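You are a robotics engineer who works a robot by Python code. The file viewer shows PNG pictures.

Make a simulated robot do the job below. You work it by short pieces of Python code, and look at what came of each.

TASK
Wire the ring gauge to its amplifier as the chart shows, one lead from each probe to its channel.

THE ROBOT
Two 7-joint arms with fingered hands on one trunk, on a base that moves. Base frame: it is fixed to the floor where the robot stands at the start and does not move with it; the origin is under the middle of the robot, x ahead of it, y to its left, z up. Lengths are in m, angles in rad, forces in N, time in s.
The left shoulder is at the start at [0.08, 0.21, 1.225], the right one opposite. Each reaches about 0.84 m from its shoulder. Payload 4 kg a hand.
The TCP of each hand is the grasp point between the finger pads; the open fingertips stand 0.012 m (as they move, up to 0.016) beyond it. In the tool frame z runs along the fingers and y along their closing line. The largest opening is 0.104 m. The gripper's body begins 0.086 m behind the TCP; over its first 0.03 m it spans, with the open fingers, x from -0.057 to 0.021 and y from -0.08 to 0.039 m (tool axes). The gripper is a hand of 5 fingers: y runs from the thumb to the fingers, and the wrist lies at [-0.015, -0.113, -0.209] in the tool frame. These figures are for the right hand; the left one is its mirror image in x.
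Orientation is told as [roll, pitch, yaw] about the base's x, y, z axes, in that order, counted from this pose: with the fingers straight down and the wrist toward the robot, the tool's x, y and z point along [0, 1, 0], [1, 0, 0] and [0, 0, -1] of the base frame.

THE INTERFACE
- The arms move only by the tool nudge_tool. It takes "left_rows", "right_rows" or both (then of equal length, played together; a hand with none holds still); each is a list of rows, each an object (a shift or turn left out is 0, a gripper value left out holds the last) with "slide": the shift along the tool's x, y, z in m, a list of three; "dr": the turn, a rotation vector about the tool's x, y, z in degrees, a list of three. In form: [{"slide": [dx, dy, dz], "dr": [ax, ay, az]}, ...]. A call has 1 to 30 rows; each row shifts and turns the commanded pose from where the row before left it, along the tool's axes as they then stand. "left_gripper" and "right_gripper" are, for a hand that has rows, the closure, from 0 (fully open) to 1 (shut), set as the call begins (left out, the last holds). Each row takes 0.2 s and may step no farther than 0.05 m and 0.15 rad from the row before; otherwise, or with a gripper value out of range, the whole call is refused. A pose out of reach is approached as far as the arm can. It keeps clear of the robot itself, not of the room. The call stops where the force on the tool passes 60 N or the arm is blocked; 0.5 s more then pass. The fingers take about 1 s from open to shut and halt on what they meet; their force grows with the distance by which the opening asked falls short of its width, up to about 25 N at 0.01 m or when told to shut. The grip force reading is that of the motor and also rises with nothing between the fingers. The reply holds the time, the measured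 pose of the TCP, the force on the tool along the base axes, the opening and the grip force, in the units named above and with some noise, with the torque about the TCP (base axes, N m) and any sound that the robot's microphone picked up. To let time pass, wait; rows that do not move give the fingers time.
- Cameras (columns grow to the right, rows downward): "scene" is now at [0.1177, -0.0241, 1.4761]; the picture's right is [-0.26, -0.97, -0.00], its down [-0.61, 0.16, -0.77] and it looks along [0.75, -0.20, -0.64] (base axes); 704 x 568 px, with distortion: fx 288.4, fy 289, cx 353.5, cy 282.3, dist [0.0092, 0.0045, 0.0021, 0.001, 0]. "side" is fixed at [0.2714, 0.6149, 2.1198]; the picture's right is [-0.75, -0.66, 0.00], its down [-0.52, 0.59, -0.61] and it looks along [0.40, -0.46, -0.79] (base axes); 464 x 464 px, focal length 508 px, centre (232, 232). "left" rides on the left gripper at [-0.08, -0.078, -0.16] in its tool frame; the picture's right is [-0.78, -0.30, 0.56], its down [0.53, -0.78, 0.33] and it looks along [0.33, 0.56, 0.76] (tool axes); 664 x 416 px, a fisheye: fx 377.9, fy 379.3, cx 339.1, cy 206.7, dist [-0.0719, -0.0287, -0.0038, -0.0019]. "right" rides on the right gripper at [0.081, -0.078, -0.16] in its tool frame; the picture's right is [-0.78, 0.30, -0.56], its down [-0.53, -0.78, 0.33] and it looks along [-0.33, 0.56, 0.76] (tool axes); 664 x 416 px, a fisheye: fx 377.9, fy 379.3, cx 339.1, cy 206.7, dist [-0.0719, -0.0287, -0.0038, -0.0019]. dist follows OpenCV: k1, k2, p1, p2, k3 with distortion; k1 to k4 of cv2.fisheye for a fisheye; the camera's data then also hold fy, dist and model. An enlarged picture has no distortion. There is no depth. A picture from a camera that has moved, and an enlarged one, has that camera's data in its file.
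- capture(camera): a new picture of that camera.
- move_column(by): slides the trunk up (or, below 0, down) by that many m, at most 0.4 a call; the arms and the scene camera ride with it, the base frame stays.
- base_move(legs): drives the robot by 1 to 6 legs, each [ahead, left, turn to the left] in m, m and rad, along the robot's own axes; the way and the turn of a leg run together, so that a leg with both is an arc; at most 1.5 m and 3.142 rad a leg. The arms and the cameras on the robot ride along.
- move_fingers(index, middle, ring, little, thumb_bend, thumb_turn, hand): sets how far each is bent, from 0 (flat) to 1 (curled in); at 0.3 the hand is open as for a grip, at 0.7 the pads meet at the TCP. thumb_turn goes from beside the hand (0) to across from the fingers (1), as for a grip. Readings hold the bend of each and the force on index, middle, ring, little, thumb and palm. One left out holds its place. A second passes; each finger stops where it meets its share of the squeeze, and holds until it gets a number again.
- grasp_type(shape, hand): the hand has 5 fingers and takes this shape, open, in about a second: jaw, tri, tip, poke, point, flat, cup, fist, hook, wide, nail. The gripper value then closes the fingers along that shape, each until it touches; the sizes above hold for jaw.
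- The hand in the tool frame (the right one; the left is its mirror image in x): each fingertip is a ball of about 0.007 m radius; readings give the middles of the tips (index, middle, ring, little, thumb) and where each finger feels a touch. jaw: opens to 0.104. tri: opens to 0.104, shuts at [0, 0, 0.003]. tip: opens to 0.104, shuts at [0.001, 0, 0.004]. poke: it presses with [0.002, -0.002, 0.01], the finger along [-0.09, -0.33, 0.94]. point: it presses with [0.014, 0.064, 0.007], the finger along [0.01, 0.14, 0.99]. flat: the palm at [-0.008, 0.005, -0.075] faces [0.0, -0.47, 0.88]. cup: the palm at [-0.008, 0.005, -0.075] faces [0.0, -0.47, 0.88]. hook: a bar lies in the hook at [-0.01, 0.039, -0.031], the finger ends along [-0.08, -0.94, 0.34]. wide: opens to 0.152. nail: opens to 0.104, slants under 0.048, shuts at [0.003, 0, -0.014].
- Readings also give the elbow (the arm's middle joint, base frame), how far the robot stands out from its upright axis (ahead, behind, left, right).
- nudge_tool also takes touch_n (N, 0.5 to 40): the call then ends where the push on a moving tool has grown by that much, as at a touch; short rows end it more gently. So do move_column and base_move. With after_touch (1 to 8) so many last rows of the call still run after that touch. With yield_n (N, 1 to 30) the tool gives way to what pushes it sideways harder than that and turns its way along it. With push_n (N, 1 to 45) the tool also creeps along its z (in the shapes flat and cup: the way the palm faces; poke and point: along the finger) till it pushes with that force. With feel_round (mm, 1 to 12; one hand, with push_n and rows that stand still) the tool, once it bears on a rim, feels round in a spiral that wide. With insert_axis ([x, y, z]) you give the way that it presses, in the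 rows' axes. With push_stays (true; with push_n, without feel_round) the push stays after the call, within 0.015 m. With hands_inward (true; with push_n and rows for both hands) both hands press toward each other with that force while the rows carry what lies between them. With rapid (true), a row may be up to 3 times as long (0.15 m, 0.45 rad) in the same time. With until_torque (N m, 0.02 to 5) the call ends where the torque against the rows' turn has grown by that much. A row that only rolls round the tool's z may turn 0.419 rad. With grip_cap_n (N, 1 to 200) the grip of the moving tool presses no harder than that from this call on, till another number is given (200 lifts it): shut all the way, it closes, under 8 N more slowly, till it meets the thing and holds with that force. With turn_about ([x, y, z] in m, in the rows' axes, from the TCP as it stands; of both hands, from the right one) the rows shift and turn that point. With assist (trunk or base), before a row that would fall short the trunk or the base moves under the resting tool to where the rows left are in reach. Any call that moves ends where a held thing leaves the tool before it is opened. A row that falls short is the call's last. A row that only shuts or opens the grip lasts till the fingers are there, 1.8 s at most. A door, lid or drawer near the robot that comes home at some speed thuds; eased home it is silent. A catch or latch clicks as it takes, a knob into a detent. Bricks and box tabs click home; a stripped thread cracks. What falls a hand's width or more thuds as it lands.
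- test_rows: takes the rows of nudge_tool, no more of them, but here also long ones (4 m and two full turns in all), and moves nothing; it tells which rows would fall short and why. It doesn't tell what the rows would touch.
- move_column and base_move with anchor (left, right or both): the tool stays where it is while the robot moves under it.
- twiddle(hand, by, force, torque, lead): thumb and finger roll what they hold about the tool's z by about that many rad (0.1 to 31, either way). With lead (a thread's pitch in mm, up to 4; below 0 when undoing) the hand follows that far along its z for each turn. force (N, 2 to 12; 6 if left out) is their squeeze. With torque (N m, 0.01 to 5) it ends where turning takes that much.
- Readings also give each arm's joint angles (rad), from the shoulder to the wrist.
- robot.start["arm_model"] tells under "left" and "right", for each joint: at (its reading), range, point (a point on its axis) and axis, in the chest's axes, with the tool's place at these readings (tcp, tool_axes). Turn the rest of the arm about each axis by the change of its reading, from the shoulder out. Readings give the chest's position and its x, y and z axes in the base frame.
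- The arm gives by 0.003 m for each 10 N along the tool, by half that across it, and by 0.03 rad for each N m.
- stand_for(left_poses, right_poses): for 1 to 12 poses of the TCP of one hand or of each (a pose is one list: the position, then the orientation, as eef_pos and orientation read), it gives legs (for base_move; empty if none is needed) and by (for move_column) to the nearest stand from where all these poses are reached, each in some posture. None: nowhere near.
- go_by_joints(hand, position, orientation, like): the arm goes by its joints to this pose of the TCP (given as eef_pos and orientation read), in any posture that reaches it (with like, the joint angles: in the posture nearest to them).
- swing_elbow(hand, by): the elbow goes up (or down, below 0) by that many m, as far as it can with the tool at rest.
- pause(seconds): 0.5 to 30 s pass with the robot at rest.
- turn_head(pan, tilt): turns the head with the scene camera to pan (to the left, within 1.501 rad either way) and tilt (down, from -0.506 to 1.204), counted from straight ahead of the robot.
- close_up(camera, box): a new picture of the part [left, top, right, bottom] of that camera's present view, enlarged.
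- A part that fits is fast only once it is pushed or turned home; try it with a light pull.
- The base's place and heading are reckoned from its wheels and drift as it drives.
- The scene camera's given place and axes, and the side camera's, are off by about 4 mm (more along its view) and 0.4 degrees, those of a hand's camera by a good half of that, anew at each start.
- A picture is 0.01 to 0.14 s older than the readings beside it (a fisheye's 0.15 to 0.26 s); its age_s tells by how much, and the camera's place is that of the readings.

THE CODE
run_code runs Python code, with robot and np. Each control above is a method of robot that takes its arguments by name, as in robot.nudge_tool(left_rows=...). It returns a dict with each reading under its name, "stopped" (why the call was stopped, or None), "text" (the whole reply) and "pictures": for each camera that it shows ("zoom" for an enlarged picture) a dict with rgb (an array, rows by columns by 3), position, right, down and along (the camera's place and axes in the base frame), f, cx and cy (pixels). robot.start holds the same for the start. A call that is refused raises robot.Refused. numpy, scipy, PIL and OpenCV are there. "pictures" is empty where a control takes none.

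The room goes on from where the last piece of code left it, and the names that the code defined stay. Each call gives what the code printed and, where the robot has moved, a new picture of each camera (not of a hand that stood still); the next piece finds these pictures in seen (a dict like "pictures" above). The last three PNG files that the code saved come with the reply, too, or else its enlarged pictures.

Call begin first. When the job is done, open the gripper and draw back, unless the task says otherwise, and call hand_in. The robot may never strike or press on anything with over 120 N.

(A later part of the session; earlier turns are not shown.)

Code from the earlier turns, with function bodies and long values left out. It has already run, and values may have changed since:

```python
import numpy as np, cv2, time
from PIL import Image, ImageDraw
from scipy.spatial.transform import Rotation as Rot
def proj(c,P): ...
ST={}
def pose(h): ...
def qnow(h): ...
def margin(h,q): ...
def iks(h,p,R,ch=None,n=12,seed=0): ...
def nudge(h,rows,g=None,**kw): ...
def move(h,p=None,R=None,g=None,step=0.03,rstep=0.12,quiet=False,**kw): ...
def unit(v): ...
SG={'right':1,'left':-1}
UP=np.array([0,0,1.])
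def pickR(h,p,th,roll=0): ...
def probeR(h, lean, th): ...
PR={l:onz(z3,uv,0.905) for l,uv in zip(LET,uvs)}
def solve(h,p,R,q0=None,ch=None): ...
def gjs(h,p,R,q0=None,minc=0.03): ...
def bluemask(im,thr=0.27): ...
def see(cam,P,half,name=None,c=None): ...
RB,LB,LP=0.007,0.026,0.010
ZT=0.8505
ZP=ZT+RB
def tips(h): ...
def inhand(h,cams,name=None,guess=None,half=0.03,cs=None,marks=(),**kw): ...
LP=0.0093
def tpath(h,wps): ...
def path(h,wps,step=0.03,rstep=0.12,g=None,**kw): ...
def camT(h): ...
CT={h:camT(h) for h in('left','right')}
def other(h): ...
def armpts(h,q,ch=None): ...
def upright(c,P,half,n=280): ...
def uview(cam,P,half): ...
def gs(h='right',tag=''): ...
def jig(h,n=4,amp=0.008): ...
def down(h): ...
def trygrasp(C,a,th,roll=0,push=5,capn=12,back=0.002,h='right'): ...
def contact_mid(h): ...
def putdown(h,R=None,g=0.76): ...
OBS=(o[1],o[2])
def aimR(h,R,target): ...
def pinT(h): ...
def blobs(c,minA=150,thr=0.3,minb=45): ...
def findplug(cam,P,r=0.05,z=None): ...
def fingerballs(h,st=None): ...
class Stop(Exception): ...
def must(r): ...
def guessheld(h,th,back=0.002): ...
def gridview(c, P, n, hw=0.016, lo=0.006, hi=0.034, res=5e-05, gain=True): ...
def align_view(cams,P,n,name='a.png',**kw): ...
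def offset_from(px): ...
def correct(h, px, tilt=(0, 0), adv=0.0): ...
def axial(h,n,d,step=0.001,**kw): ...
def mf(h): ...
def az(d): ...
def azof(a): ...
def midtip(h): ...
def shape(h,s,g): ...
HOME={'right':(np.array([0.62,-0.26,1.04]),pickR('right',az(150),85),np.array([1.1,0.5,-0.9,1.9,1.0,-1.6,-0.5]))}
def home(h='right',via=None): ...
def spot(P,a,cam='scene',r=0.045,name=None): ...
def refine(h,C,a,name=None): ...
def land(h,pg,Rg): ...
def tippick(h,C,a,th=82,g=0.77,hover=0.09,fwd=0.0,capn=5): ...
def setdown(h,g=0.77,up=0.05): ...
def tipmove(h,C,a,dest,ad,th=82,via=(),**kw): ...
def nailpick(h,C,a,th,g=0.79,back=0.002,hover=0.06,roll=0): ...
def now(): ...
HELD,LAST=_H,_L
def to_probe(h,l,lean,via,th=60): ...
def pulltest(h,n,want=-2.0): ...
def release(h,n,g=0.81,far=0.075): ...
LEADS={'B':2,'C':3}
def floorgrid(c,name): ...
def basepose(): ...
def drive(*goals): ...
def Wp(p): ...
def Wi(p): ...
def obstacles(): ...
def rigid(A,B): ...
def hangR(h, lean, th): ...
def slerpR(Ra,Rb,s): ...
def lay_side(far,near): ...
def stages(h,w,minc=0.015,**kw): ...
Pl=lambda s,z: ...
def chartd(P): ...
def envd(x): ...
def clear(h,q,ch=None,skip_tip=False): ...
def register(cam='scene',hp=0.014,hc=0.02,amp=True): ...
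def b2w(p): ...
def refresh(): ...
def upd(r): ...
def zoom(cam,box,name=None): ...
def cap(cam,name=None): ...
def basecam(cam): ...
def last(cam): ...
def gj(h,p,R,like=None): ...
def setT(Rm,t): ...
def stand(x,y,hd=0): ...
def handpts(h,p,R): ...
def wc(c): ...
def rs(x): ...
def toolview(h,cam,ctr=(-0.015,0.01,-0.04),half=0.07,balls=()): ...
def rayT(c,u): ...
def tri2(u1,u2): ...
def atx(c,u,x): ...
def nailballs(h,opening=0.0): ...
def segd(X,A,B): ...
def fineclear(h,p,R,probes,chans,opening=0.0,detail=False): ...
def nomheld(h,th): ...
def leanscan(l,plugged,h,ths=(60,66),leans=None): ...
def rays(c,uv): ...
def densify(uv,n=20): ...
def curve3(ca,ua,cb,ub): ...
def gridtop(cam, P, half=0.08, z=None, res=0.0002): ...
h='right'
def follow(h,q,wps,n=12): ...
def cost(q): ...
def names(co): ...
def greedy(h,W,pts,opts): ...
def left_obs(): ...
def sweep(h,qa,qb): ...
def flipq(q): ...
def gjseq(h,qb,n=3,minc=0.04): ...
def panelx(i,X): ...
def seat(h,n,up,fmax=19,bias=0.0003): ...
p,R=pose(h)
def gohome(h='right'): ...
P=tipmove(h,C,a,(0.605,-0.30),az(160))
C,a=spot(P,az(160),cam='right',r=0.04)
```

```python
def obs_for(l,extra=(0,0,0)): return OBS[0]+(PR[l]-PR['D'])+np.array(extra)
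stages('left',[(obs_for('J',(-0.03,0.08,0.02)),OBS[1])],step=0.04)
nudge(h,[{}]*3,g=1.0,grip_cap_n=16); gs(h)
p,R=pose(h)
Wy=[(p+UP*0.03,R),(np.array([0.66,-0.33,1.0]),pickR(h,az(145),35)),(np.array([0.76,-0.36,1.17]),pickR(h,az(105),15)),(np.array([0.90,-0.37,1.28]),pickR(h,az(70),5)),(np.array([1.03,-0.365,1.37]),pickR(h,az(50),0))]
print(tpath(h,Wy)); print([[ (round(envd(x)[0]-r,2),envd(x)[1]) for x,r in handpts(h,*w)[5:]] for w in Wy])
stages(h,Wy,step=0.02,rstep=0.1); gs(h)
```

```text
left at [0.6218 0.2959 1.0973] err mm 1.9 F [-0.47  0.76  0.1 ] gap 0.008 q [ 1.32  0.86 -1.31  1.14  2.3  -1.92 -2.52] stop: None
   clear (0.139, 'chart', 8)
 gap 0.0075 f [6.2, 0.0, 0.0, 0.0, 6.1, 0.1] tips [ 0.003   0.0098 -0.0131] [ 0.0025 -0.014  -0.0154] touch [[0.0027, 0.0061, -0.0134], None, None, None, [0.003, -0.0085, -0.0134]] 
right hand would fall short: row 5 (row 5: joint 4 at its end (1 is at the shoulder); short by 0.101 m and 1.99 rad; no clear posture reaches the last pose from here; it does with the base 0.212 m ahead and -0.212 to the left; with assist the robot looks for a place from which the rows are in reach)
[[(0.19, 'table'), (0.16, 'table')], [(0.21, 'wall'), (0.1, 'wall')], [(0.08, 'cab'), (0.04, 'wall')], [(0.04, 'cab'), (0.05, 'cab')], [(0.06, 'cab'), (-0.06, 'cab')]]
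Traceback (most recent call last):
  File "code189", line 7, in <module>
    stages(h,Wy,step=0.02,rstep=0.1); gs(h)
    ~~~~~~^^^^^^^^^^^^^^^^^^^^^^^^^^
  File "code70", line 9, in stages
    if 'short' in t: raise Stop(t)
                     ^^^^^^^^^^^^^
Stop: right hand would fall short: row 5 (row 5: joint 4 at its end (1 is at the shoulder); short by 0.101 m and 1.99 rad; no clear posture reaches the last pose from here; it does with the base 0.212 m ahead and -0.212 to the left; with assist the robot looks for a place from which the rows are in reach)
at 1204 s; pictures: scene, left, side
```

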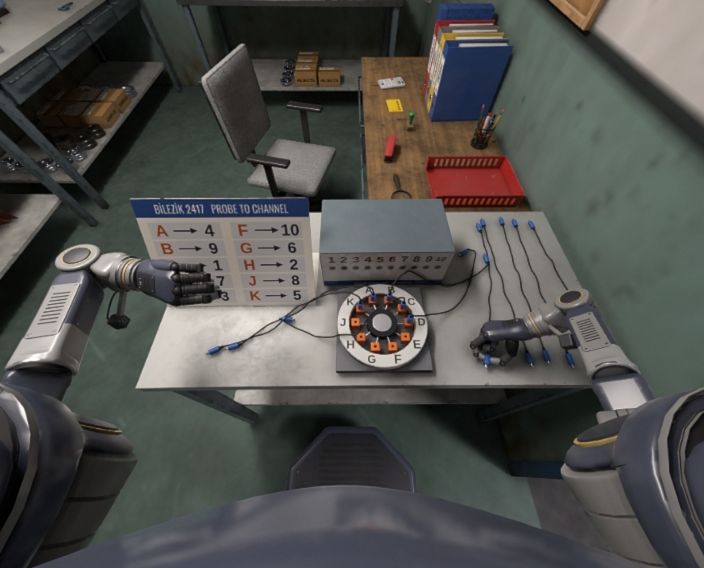

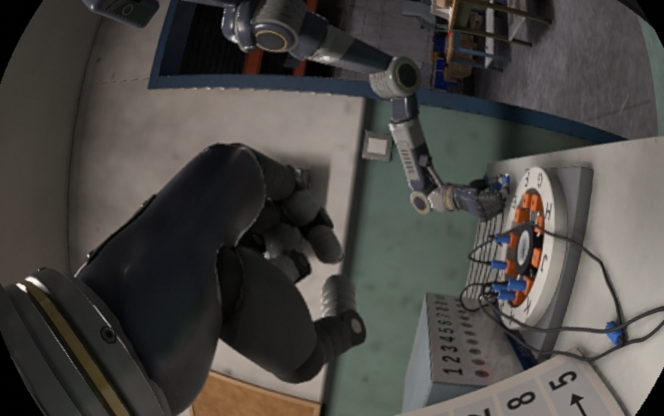

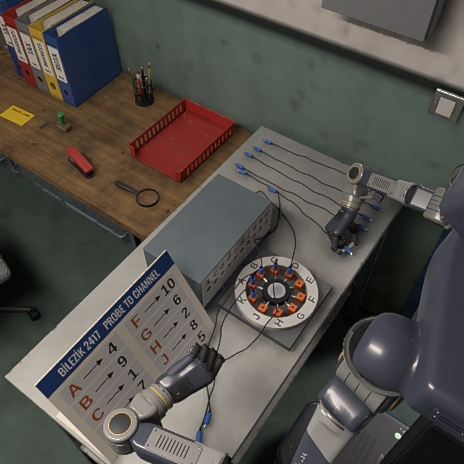

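```python
def elevR(h,d,el,th=61,roll=0):
    a=az(d); return Rot.from_rotvec(np.cross(a,UP)*np.radians(el)).as_matrix()@pickR(h,a,th,roll)
def wayclear(h,W): return [min((round(envd(x)[0]-r,2),envd(x)[1]) for x,r in handpts(h,*w)[4:]) for w in W]
p,R=pose(h)
Wy=[(p+UP*0.03,R),(np.array([0.66,-0.32,1.0]),elevR(h,120,15)),(np.array([0.76,-0.35,1.17]),elevR(h,75,35)),(np.array([0.90,-0.365,1.28]),elevR(h,45,50)),(np.array([1.03,-0.365,1.37]),elevR(h,30,60))]
tt=tpath(h,Wy); print(tt,wayclear(h,Wy))
if 'short' not in tt and min(wayclear(h,Wy))[0]>0.06: stages(h,Wy,step=0.02,rstep=0.1); gs(h)
```

```text
every row is in reach [(0.08, 'table'), (0.12, 'wall'), (0.1, 'cab'), (0.1, 'cab'), (0.11, 'cab')]
right at [ 0.6018 -0.3006  0.8878] err mm 0.7 F [ 0.65  0.66 -1.  ] gap 0.0074 q [ 1.27  0.76 -1.32  0.9   1.48 -1.71 -1.37] stop: None
   clear (0.045, 'table', 2)
right at [ 0.6598 -0.3214  1.0016] err mm 2.1 F [0.78 0.27 0.3 ] gap 0.0074 q [ 1.47  0.78 -1.14  1.12  1.64 -1.64 -0.67] stop: None
   clear (0.115, 'wall', 8)
right at [ 0.7595 -0.3489  1.1684] err mm 2.0 F [ 1.52 -0.17 -0.4 ] gap 0.0074 q [ 1.54  0.75 -0.92  1.45  1.67 -1.26  0.21] stop: None
   clear (0.09, 'cab', 8)
right at [ 0.899  -0.3663  1.282 ] err mm 2.6 F [-1.25  0.5  -0.6 ] gap 0.0074 q [ 1.26  0.87 -0.87  1.5   1.17 -0.67  1.04] stop: None
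   clear (0.092, 'cab', 8)
right at [ 1.0305 -0.3636  1.3679] err mm 2.6 F [ 0.22 -0.28 -0.6 ] gap 0.0074 q [ 0.77  1.08 -0.61  1.14  0.48 -0.49  1.67] stop: None
   clear (0.09, 'cab', 0)
 gap 0.0074 f [6.5, 0.1, 0.1, 0.0, 6.4, 0.0] tips [ 0.0034  0.0106 -0.0145] [ 0.0043 -0.0134 -0.0155] touch [[0.0033, 0.0053, -0.0129], None, None, None, [0.0027, -0.0091, -0.0131]]
at 1216 s; pictures: scene, right, side
```

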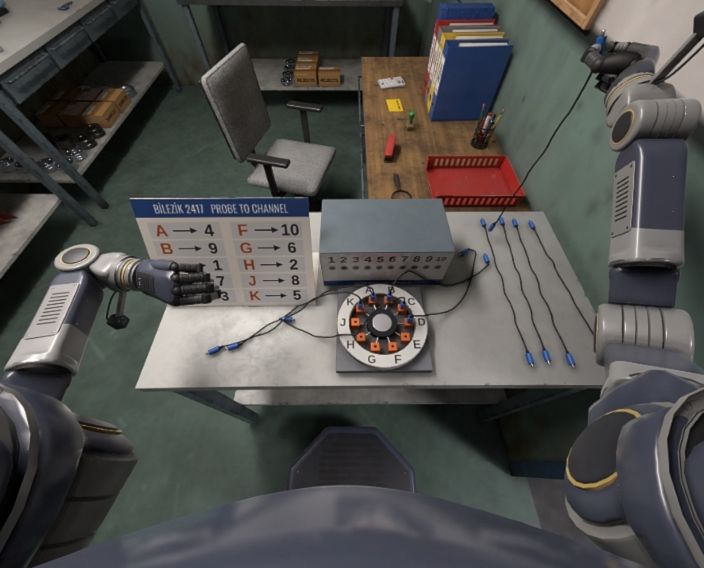

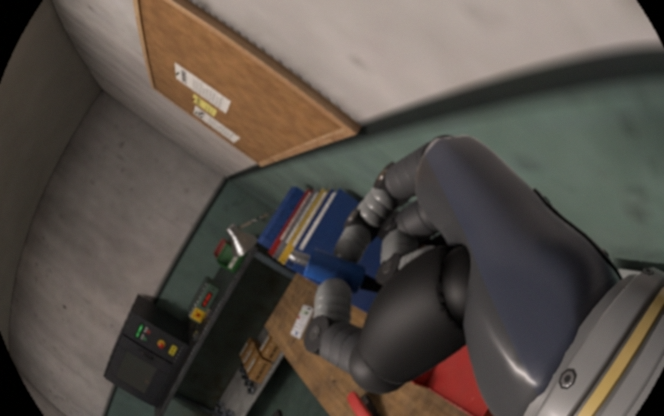

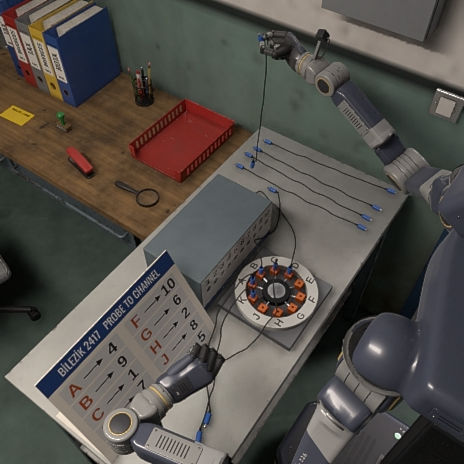

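```python
def blobray(cam,P,r=0.06):
    c=see(cam,np.array(P),r); m=bluemask(c['rgb'],0.3)&(c['rgb'][...,2]>35).astype(np.uint8); k,lab,st,cen=cv2.connectedComponentsWithStats(m)
    mm=c['f']/((np.array(P)-c['position'])@c['along']); u0=np.array(proj(c,P)).ravel()
    cs=[cen[i] for i in range(1,k) if st[i,4]>(0.008*mm)**2]; cs.sort(key=lambda u:np.linalg.norm(u-u0))
    return c['position'],rays(c,[cs[0]])[0],c
def tri_blob(P,cams=('scene','side'),r=0.06):
    A=np.zeros((3,3));b=np.zeros(3); L=[]
    for cam in cams:
        basecam(cam); o,d,c=blobray(cam,P,r); M=np.eye(3)-np.outer(d,d); A+=M; b+=M@o; L.append((o,M))
    X=np.linalg.solve(A,b); print('blob',np.round(X,4),'miss mm',[round(np.linalg.norm(M@(X-o))*1e3,1) for o,M in L]); return X
Rh=elevR(h,50,60)
stages(h,[(np.array([1.0,-0.36,1.41]),elevR(h,32,60)),(np.array([0.80,-0.335,1.40]),Rh)],step=0.015,rstep=0.1); upd(robot.pause(seconds=1.5))
X=tri_blob(pose(h)[0]-UP*0.49); print(X-pose(h)[0])
```

```text
right at [ 1.0003 -0.3607  1.4106] err mm 1.0 F [ 0.69  0.16 -0.3 ] gap 0.0074 q [ 0.84  1.12 -0.62  1.27  0.57 -0.63  1.66] stop: None
   clear (0.093, 'cab', 0)
right at [ 0.799  -0.3342  1.3988] err mm 1.8 F [ 1.42  1.02 -0.8 ] gap 0.007 q [ 1.36  0.85 -0.66  1.85  1.27 -0.93  1.24] stop: None
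   clear (0.102, 'cab', 8)
blob [ 0.7771 -0.3577  0.9322] miss mm [np.float64(0.3), np.float64(0.3)]
[-0.0218 -0.0235 -0.4667]
at 1228 s; pictures: scene, right, side, 1570_zoom.png, 1573_zoom.png
```

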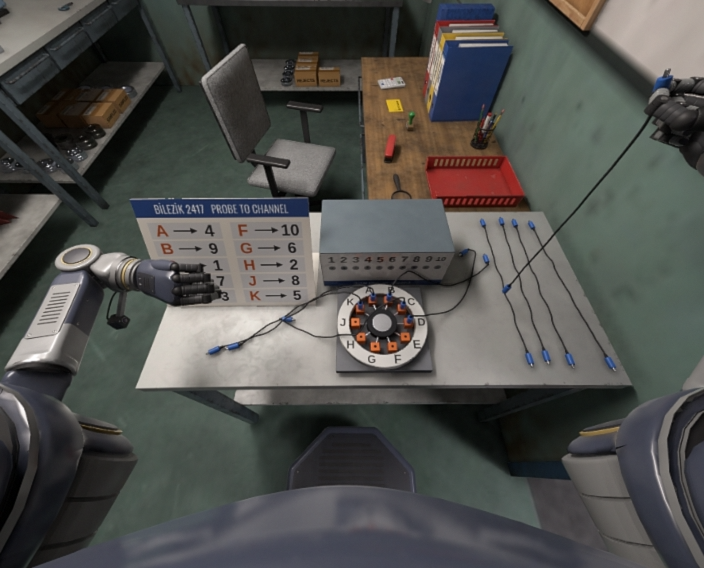

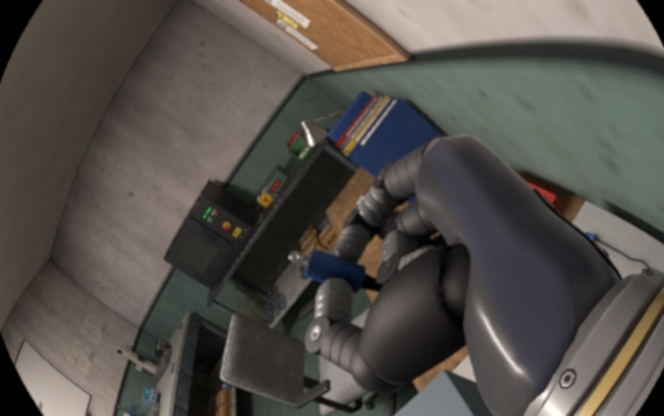

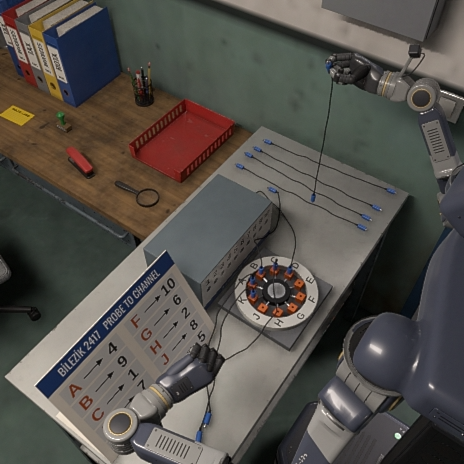

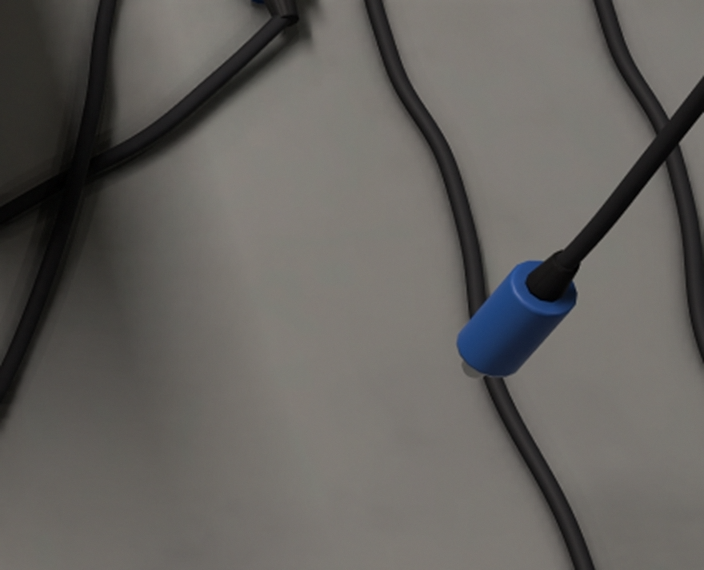

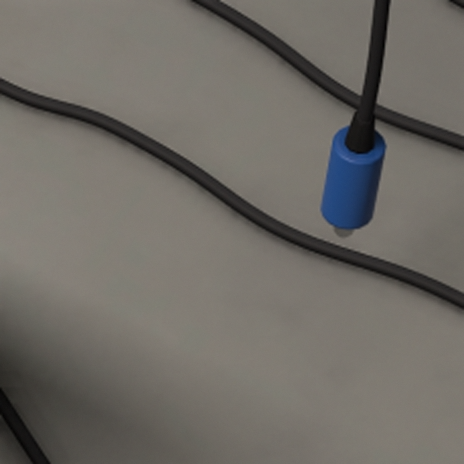

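```python
Rp=aimR(h,probeR(h,185,62),-UP); ph=PR['J']-Rp@pinT(h)
Wy=[(np.array([0.832,-0.322,1.36]),Rh),(np.array([0.83,-0.315,1.338]),Rh),(np.array([0.815,-0.275,1.315]),elevR(h,60,55)),(np.array([0.78,-0.19,1.275]),elevR(h,85,35)),(np.array([0.735,-0.095,1.195]),elevR(h,105,5)),(np.array([0.69,-0.02,1.09]),slerpR(elevR(h,105,5),Rp,0.55)),(ph+np.array([-0.01,-0.005,0.075]),Rp)]
print([round(float(np.linalg.norm(w[0]-[0.795,-0.305,0.86])),3) for w in Wy])
tt=tpath(h,Wy); print(tt,wayclear(h,Wy))
la=armpts('left',qnow('left')); print([round(min(np.linalg.norm(x-y)-r-s for x,r in handpts(h,*w) for y,s in la),2) for w in Wy])
if 'short' not in tt and min(wayclear(h,Wy))[0]>0.05:
    stages(h,Wy[:3],step=0.008,rstep=0.1); stages(h,Wy[3:],step=0.018,rstep=0.1); gs(h)
    inhand(h,[h],'a.png',th0=63)
```

```text
[0.502, 0.479, 0.456, 0.431, 0.4, 0.381, 0.385]
every row is in reach [(0.11, 'cab'), (0.13, 'cab'), (0.13, 'cab'), (0.15, 'cab'), (0.25, 'amp'), (0.21, 'amp'), (0.09, 'ring')]
[np.float64(0.68), np.float64(0.67), np.float64(0.62), np.float64(0.52), np.float64(0.4), np.float64(0.28), np.float64(0.22)]
right at [ 0.8324 -0.321   1.3588] err mm 1.6 F [ 0.03 -0.4   0.1 ] gap 0.007 q [ 1.29  0.78 -0.72  1.78  1.22 -0.82  1.16] stop: None
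   clear (0.107, 'cab', 8)
right at [ 0.8306 -0.3161  1.3393] err mm 1.8 F [0.73 0.86 0.4 ] gap 0.007 q [ 1.3   0.7  -0.74  1.8   1.21 -0.81  1.1 ] stop: None
   clear (0.119, 'cab', 8)
right at [ 0.8156 -0.2746  1.3153] err mm 0.8 F [ 0.54 -0.46 -0.6 ] gap 0.007 q [ 1.32  0.7  -0.78  1.8   1.37 -0.92  0.94] stop: None
   clear (0.123, 'cab', 8)
right at [ 0.7795 -0.1899  1.2755] err mm 0.7 F [-0.66 -0.46  0.5 ] gap 0.0069 q [ 1.23  0.89 -0.87  1.73  1.56 -1.21  0.69] stop: None
   clear (0.136, 'cab', 8)
right at [ 0.7354 -0.0952  1.194 ] err mm 1.1 F [ 0.42 -0.17 -0.5 ] gap 0.0069 q [ 1.06  1.02 -1.11  1.88  1.31 -1.29  0.61] stop: None
   clear (0.201, 'amp', 2)
right at [ 0.6896 -0.0187  1.0893] err mm 1.5 F [-0.44  0.46 -0.2 ] gap 0.0072 q [ 1.2   0.77 -1.79  2.15  0.45 -0.85  0.01] stop: None
   clear (0.168, 'amp', 2)
right at [0.6644 0.0321 0.9915] err mm 0.8 F [0.85 0.57 0.2 ] gap 0.0077 q [ 1.43  0.6  -2.4   1.88 -0.45 -0.34 -0.29] stop: None
   clear (0.095, 'ring', 4)
 gap 0.0077 f [6.3, 0.0, 0.1, 0.0, 6.2, 0.1] tips [ 0.0038  0.0101 -0.0134] [ 0.0042 -0.0124 -0.0148] touch [[0.004, 0.0039, -0.0126], None, None, None, [0.004, -0.0073, -0.0145]] 
in hand [ 0.0017 -0.0009 -0.0081] [0.8904 0.0639 0.4507] theta 63.2 [(90, 0.6)] offs mm [array([0., 0., 0.])]
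at 1246 s; pictures: scene, right, side, a.png
```

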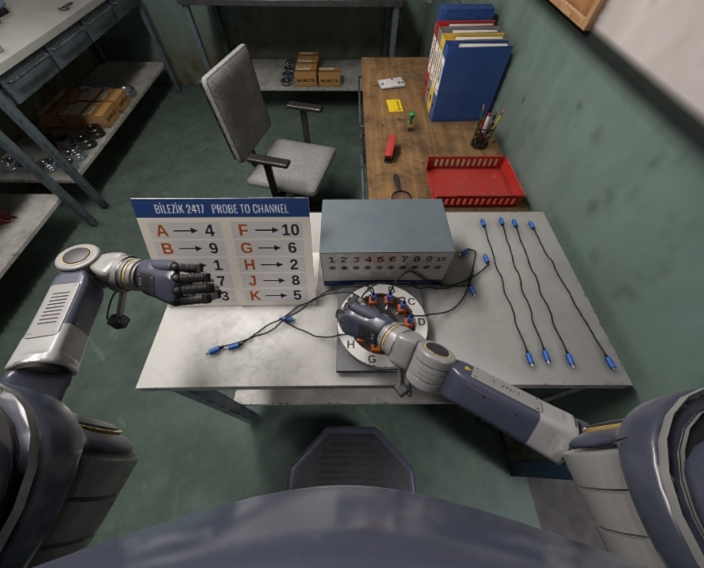

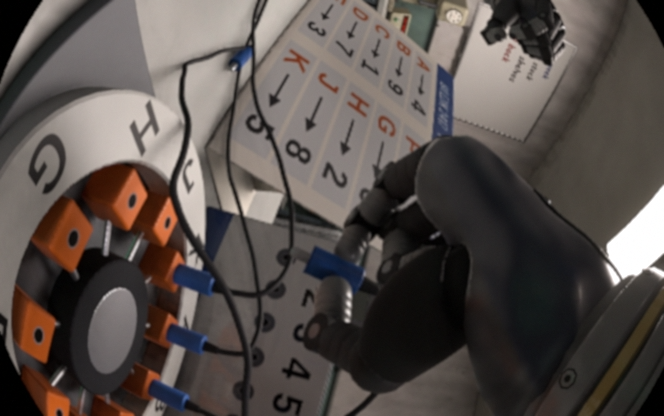

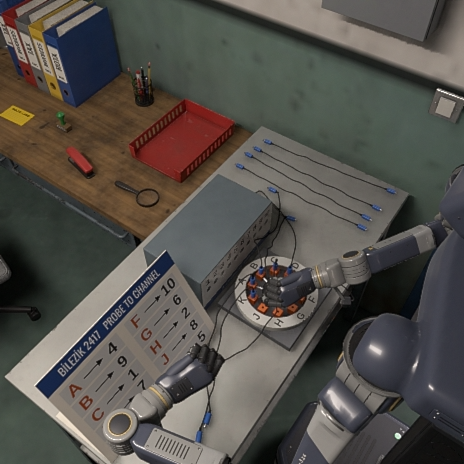

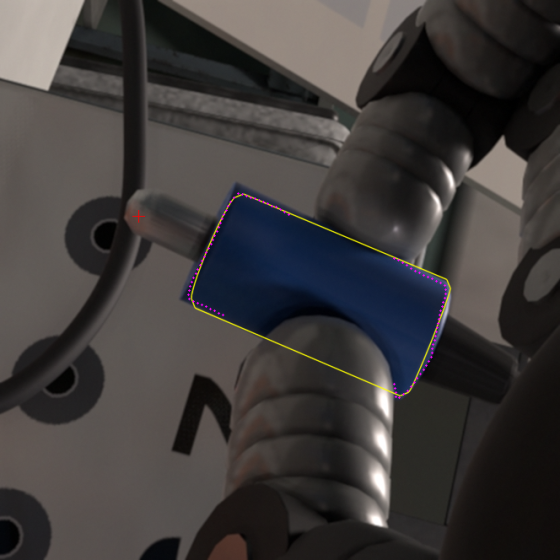

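```python
must(path('left',[(obs_for('J',(0.0,0.01,0)),OBS[1])],step=0.03))
p,R=pose(h); Pp=p+R@pinT(h)
basecam('left')
align_view(['right','left'],Pp,UP)
```

```text
left at [0.6498 0.2251 1.0764] err mm 1.6 F [ 0.11 -0.09  0.4 ] gap 0.008 q [ 1.21  0.78 -1.34  1.2   2.25 -1.74 -2.52] stop: None
panel width 641 20 px/mm; e [array([ 0.5053, -0.863 ,  0.    ]), array([-0.9787, -0.2054,  0.    ])]
at 1247 s; pictures: scene, left, side, a.png
```

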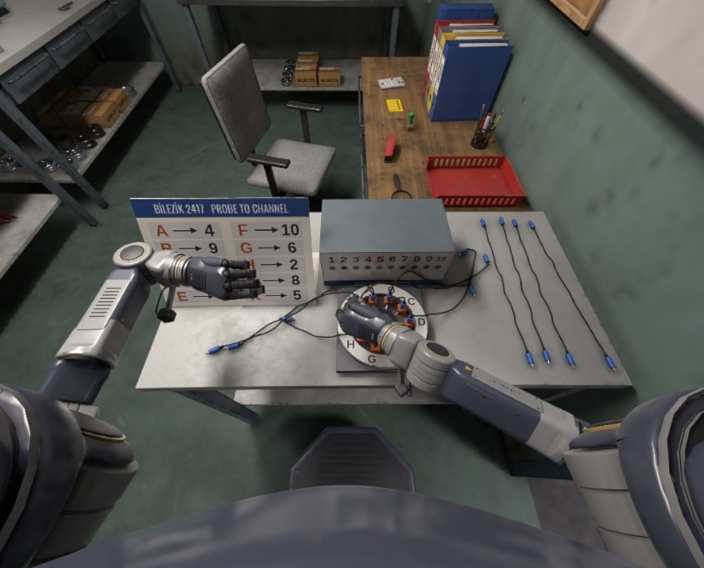

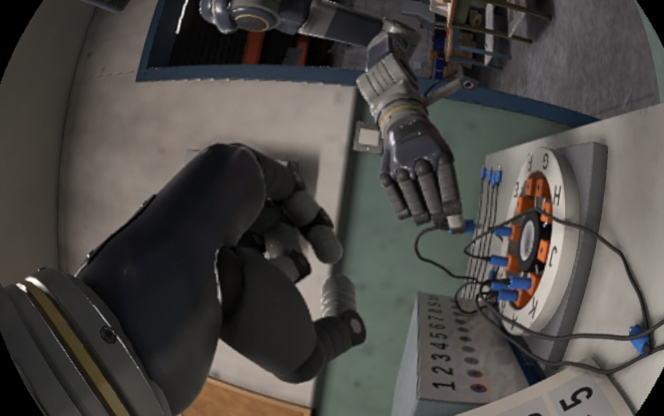

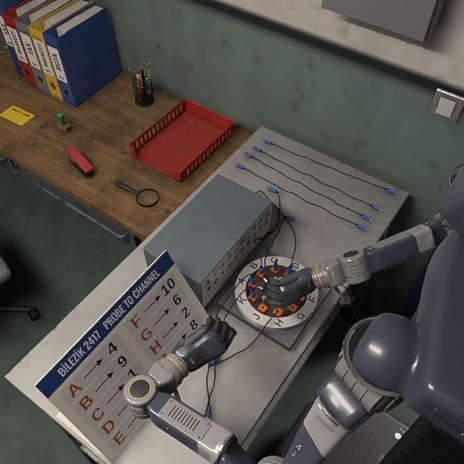

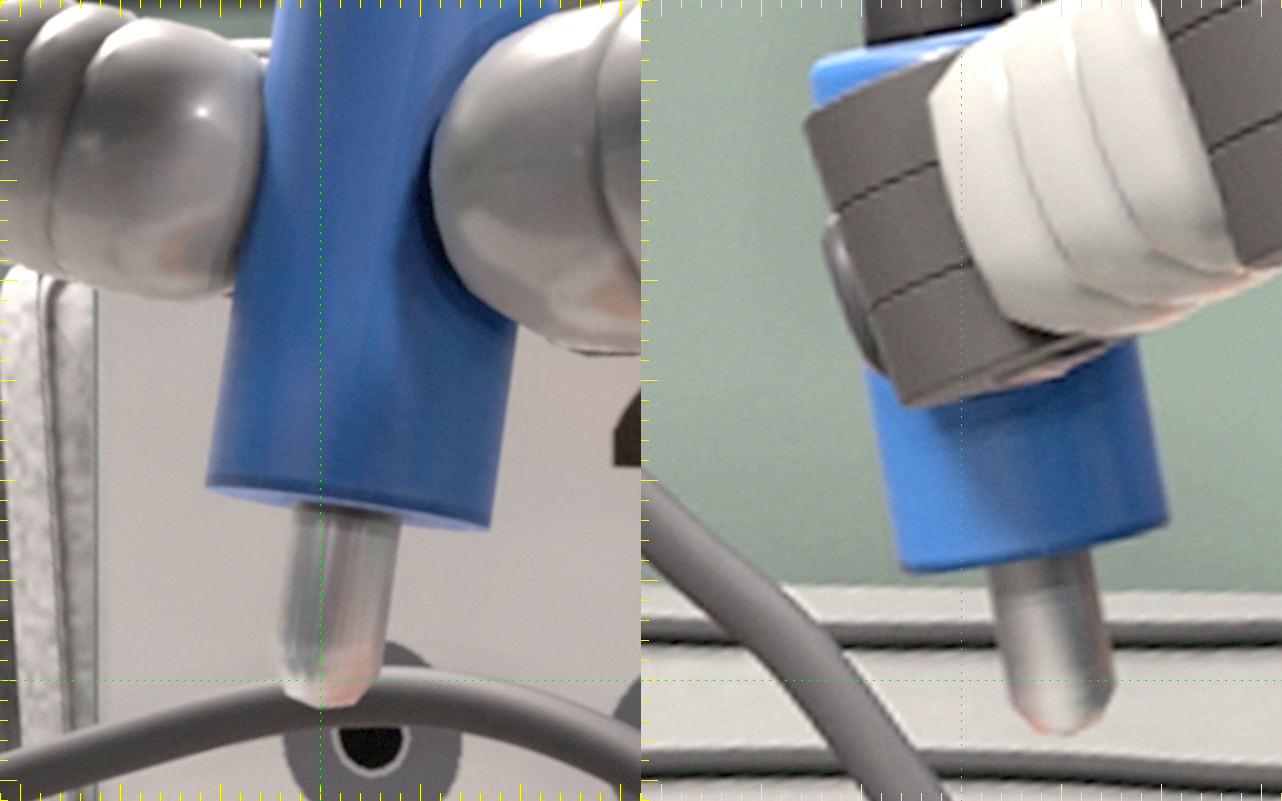

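```python
def update_held(h,px,tilt,dz=0.0):
    n=LAST['n']; A=np.array(LAST['es']+[n]); tl=np.linalg.lstsq(A,np.r_[np.tan(np.radians(tilt)),0],rcond=None)[0]
    p,R=pose(h); tip=LAST['P']+offset_from(px)+n*dz; at=R.T@unit(-n+tl); HELD[h]=(R.T@(tip-p)-at*(LB/2+LP),at)
    print('held',HELD[h],'theta %.1f'%np.degrees(np.arctan2(at[0]*SG[h],at[2])))
update_held(h,[12,101],(-8,10.4),-0.0015)
Rp=aimR(h,probeR(h,182,74),-UP); ph=PR['J']-Rp@pinT(h)
print(fineclear(h,ph-UP*0.0095,Rp,list('ABCKD'),[],0.008,detail=True),'cam',ph-UP*0.0095+Rp@CT[h]['position'])
must(path(h,[(ph+UP*0.05,Rp),(ph+UP*0.03,Rp)],step=0.015,rstep=0.08)); must(move(h,ph+UP*0.012,Rp,step=0.006,touch_n=3)); print(qnow(h))
align_view(['right','left'],PR['J'],UP)
```

```text
held (array([ 0.0038, -0.0024, -0.0085]), array([ 0.9502, -0.0038,  0.3116])) theta 71.8
[(0.0053, 'ring', 0), (0.0074, 'table', 5), (0.0342, 'K', 4), (0.0671, 'A', 4)] cam [ 0.4981 -0.0483  0.8813]
right at [0.673  0.0361 0.9484] err mm 2.0 F [-0.62  0.25  0.4 ] gap 0.007 q [ 1.52  0.47 -2.54  1.64 -1.42 -0.36  0.42] stop: None
right at [0.6698 0.0368 0.9312] err mm 1.7 deg 0.3 F [ 0.48  0.24 -0.1 ] stop: None
[ 1.421  0.476 -2.524  1.58  -1.511 -0.422  0.557]
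panel width 641 20 px/mm; e [array([ 0.4338, -0.901 ,  0.    ]), array([-0.9742, -0.2258,  0.    ])]
at 1250 s; pictures: scene, right, side, a.png
```

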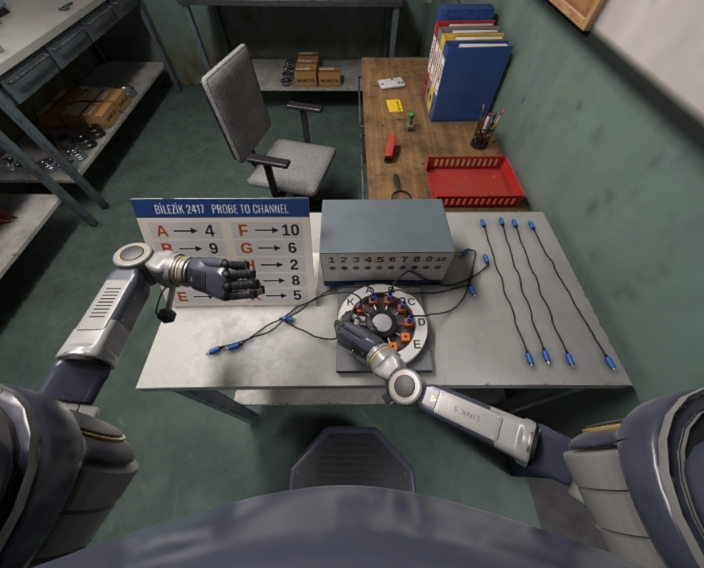

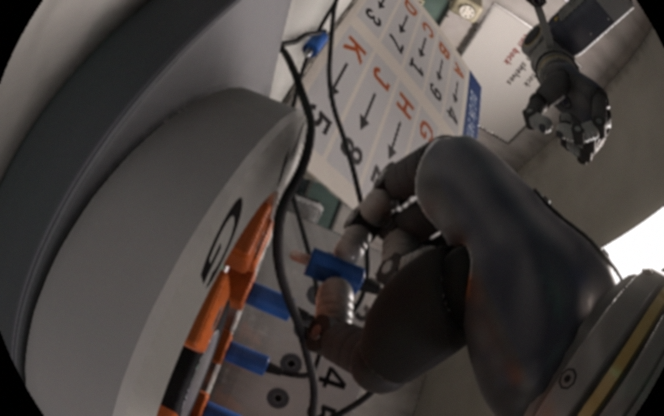

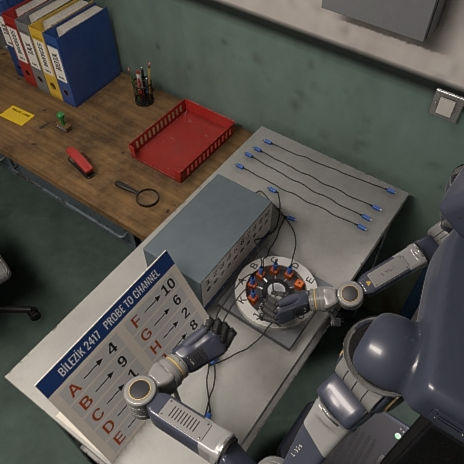

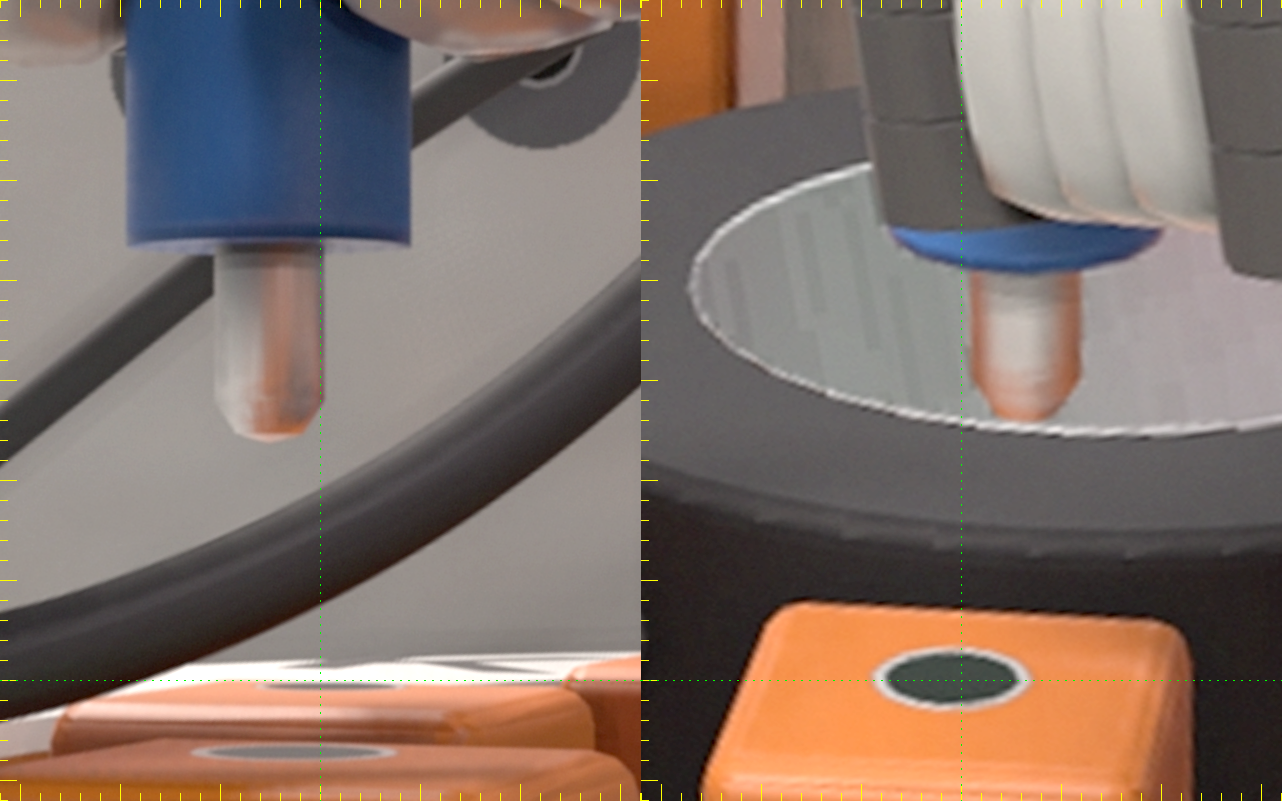

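```python
correct(h,[-61,74],(0,0),0.005)
align_view(['right','left'],PR['J'],UP)
```

```text
offset mm [-4.12  1.4   0.  ] tilt [0. 0. 0.]
right at [0.6742 0.0359 0.9265] err mm 0.6 deg 0.2 F [-0.59 -0.15 -0.1 ] stop: None
panel width 641 20 px/mm; e [array([ 0.4533, -0.8914,  0.    ]), array([-0.9742, -0.2256,  0.    ])]
at 1250 s; pictures: scene, right, side, a.png
```

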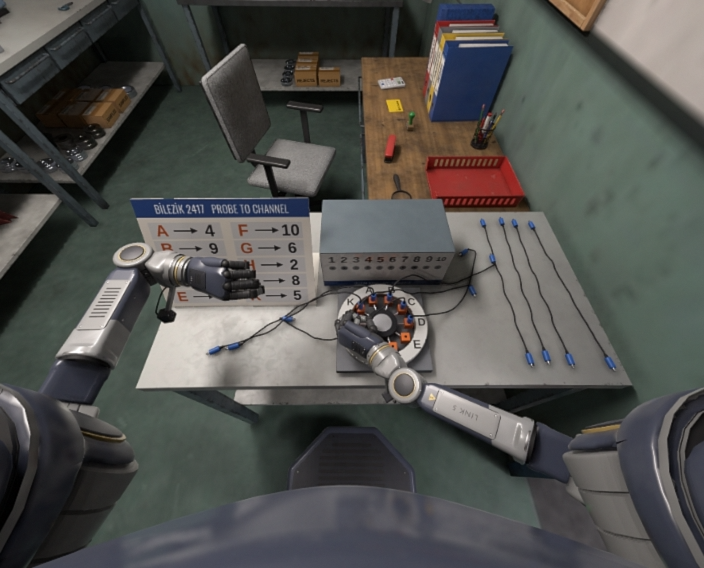

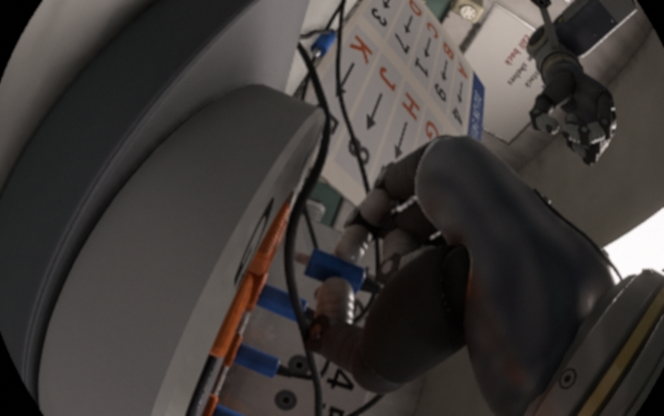

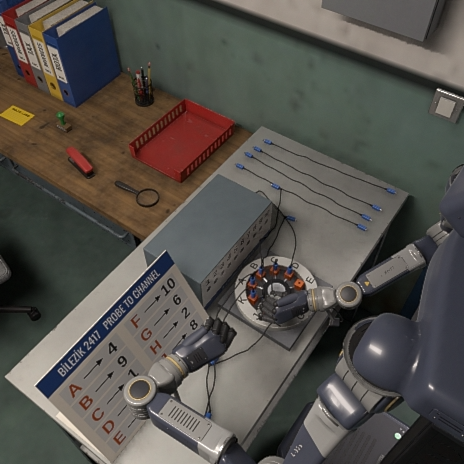

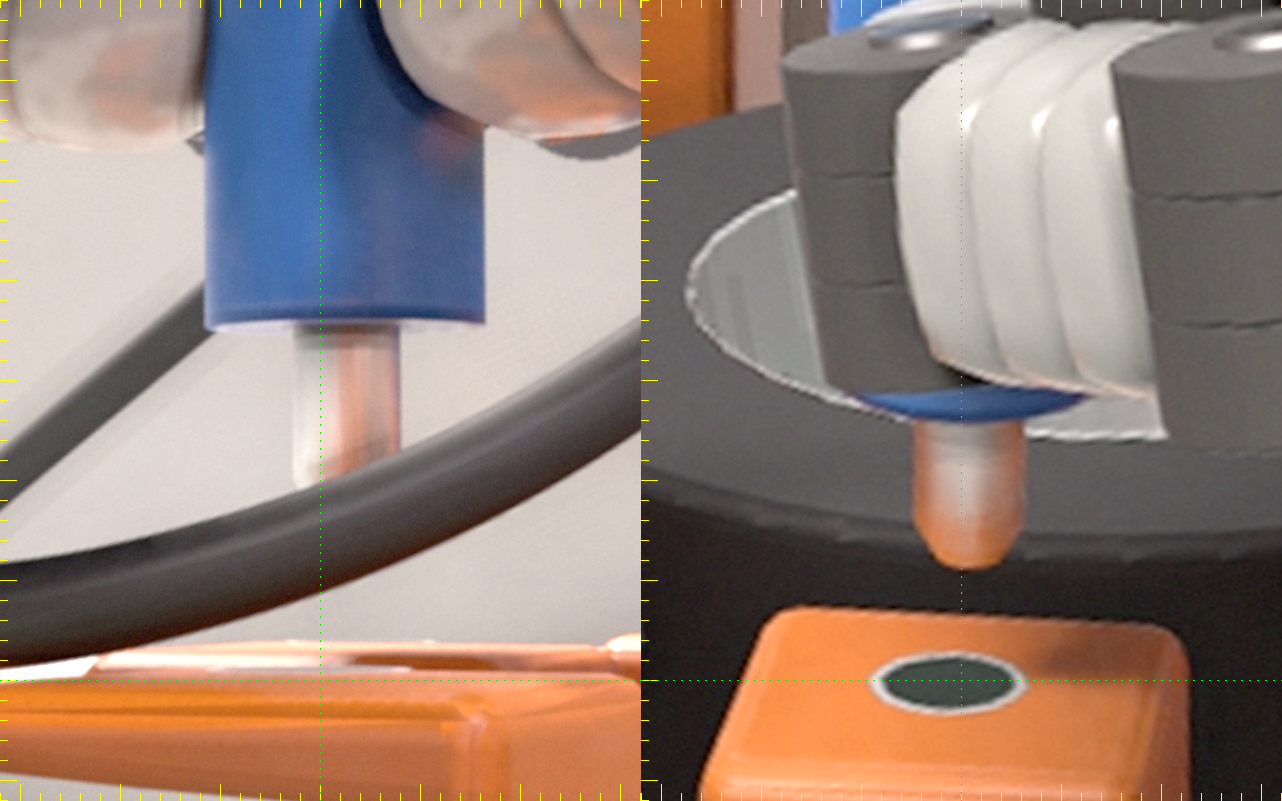

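```python
def trim(h,px,adv=0.0):
    n=LAST['n']; R=pose(h)[1]; return nudge(h,[{'slide':[float(x) for x in R.T@(-offset_from(px)-n*adv)]},{},{}])
trim(h,[-13,20],0.004)
align_view(['right','left'],PR['J'],UP,name='b.png')
ok=seat(h,UP,0.0022)
if ok:
    pulltest(h,UP); release(h,UP); LEADS['J']=4
    Image.fromarray(uview('left',PR['J']+UP*0.012,0.04)).save('a.png')
else:
    print(ST['right_moment'],ST['right_fingertips']); Image.fromarray(uview('left',PR['J']+UP*0.01,0.03)).save('a.png'); axial(h,UP,-0.008); print(mf(h))
```

```text
panel width 641 20 px/mm; e [array([ 0.4529, -0.8916,  0.    ]), array([-0.9742, -0.2256,  0.    ])]
  depth 2.8 push 2.7 side 0.9 (thumb 0.9) grip [13.9, 12.3] 
  depth 5.2 push 1.6 side 1.1 (thumb 1.1) grip [15.1, 15.2] 
  depth 6.1 push 2.9 side 1.3 (thumb 0.9) grip [19.7, 19.0] 
  depth 7.5 push 5.8 side 0.7 (thumb 0.4) grip [19.9, 19.5] 
  depth 8.4 push 7.7 side 0.1 (thumb 0.0) grip [20.6, 19.4] 
  depth 10.8 push 9.3 side 1.4 (thumb 0.7) grip [21.0, 19.6] 
   HEARD snap
  depth 13.6 push 7.9 side 1.5 (thumb 0.8) grip [21.3, 19.2] 
  depth 12.6 push 9.8 side 2.2 (thumb 1.1) grip [21.1, 19.5] 
  depth 13.1 push 14.0 side 1.6 (thumb 0.2) grip [21.7, 20.2] 
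snap True
pull -4.7 N after 4.6 mm
NOT MOVED: right hand would fall short: row 3 (row 3: joint 3 at its end (1 is at the shoulder); short by 0.053 m and 0.0 rad; another posture of the arm reaches the last pose; with assist the robot looks for a place from which the rows are in reach)
Traceback (most recent call last):
  File "code196", line 7, in <module>
    pulltest(h,UP); release(h,UP); LEADS['J']=4
                    ~~~~~~~^^^^^^
Stop: None
at 1270 s; pictures: scene, right, side, b.png
```

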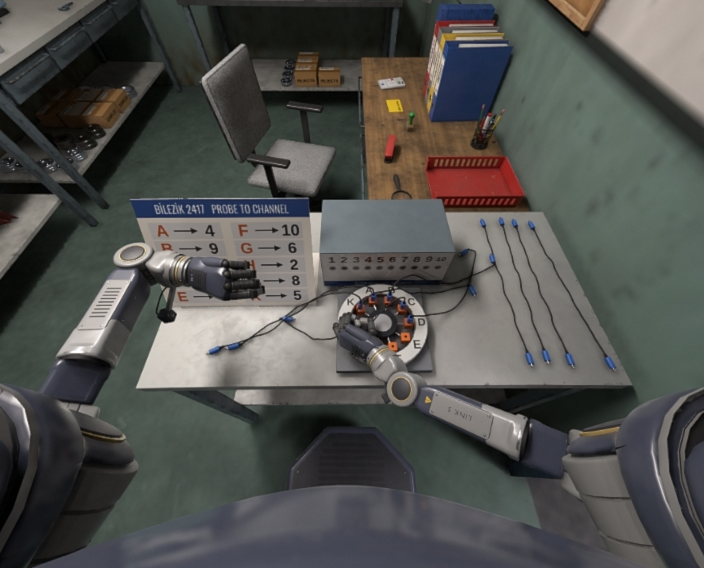

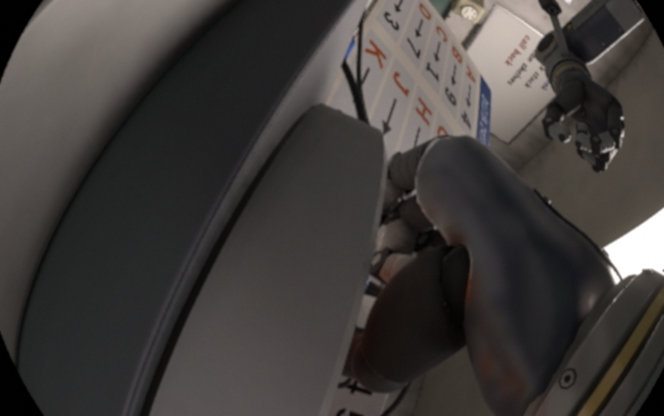

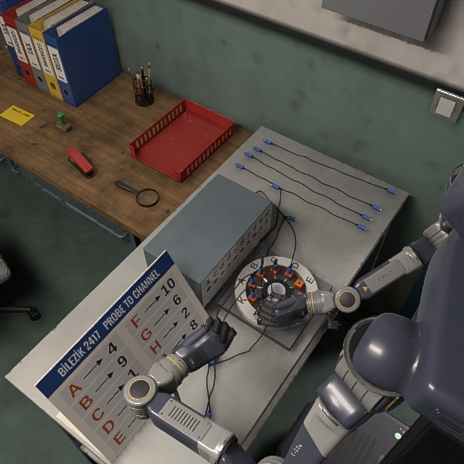

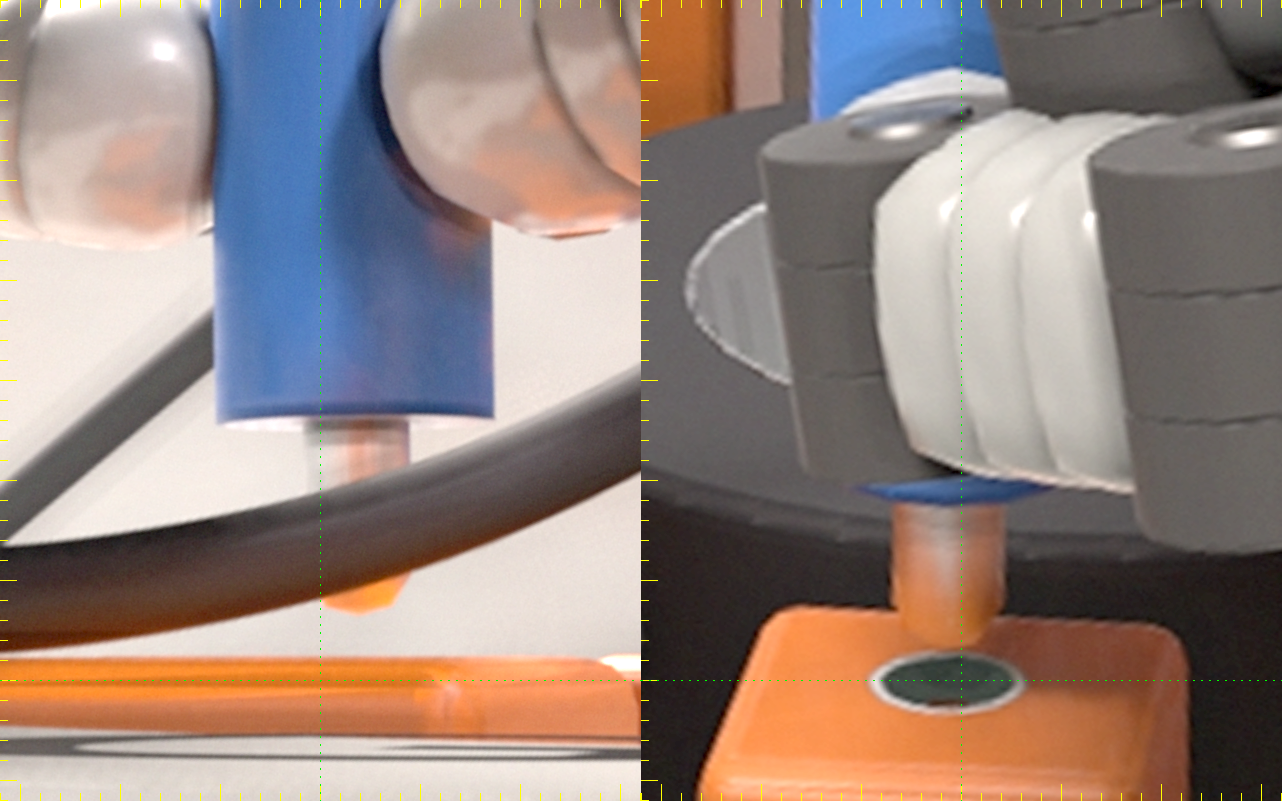

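```python
LEADS['J']=4; p,R=pose(h); gs(h)
must(path(h,[(p-R[:,2]*0.012+UP*0.002,R),(p-R[:,2]*0.035+UP*0.02,R)],step=0.01,touch_n=4))
p,R=pose(h)
for w in [[(p+np.array([-0.01,-0.02,0.07]),Rot.from_rotvec(np.cross(R[:,2],-UP)*0.3).as_matrix()@R)],[(p+np.array([0,0,0.06]),R)],[(p+np.array([-0.01,-0.04,0.05]),R)]]:
    print(tpath(h,w))
    if 'short' not in tpath(h,w): must(path(h,w,step=0.015,touch_n=4)); break
```

```text
gap 0.021 f [0.0, 0.0, 0.1, 0.1, 0.0, 0.1] tips [ 0.0032  0.017  -0.014 ] [ 0.0016 -0.0186 -0.0153] touch None 
right at [0.6427 0.0352 0.9398] err mm 1.4 F [ 1.08 -0.91  0.2 ] gap 0.021 q [ 1.13  0.62 -2.57  1.65 -1.35 -0.72  0.59] stop: None
every row is in reach
right at [0.6338 0.0128 1.0096] err mm 2.7 F [-0.07 -0.41 -0.3 ] gap 0.021 q [ 1.05  0.9  -2.4   2.06 -0.54 -0.74  0.19] stop: None
at 1276 s; pictures: scene, right, side
```

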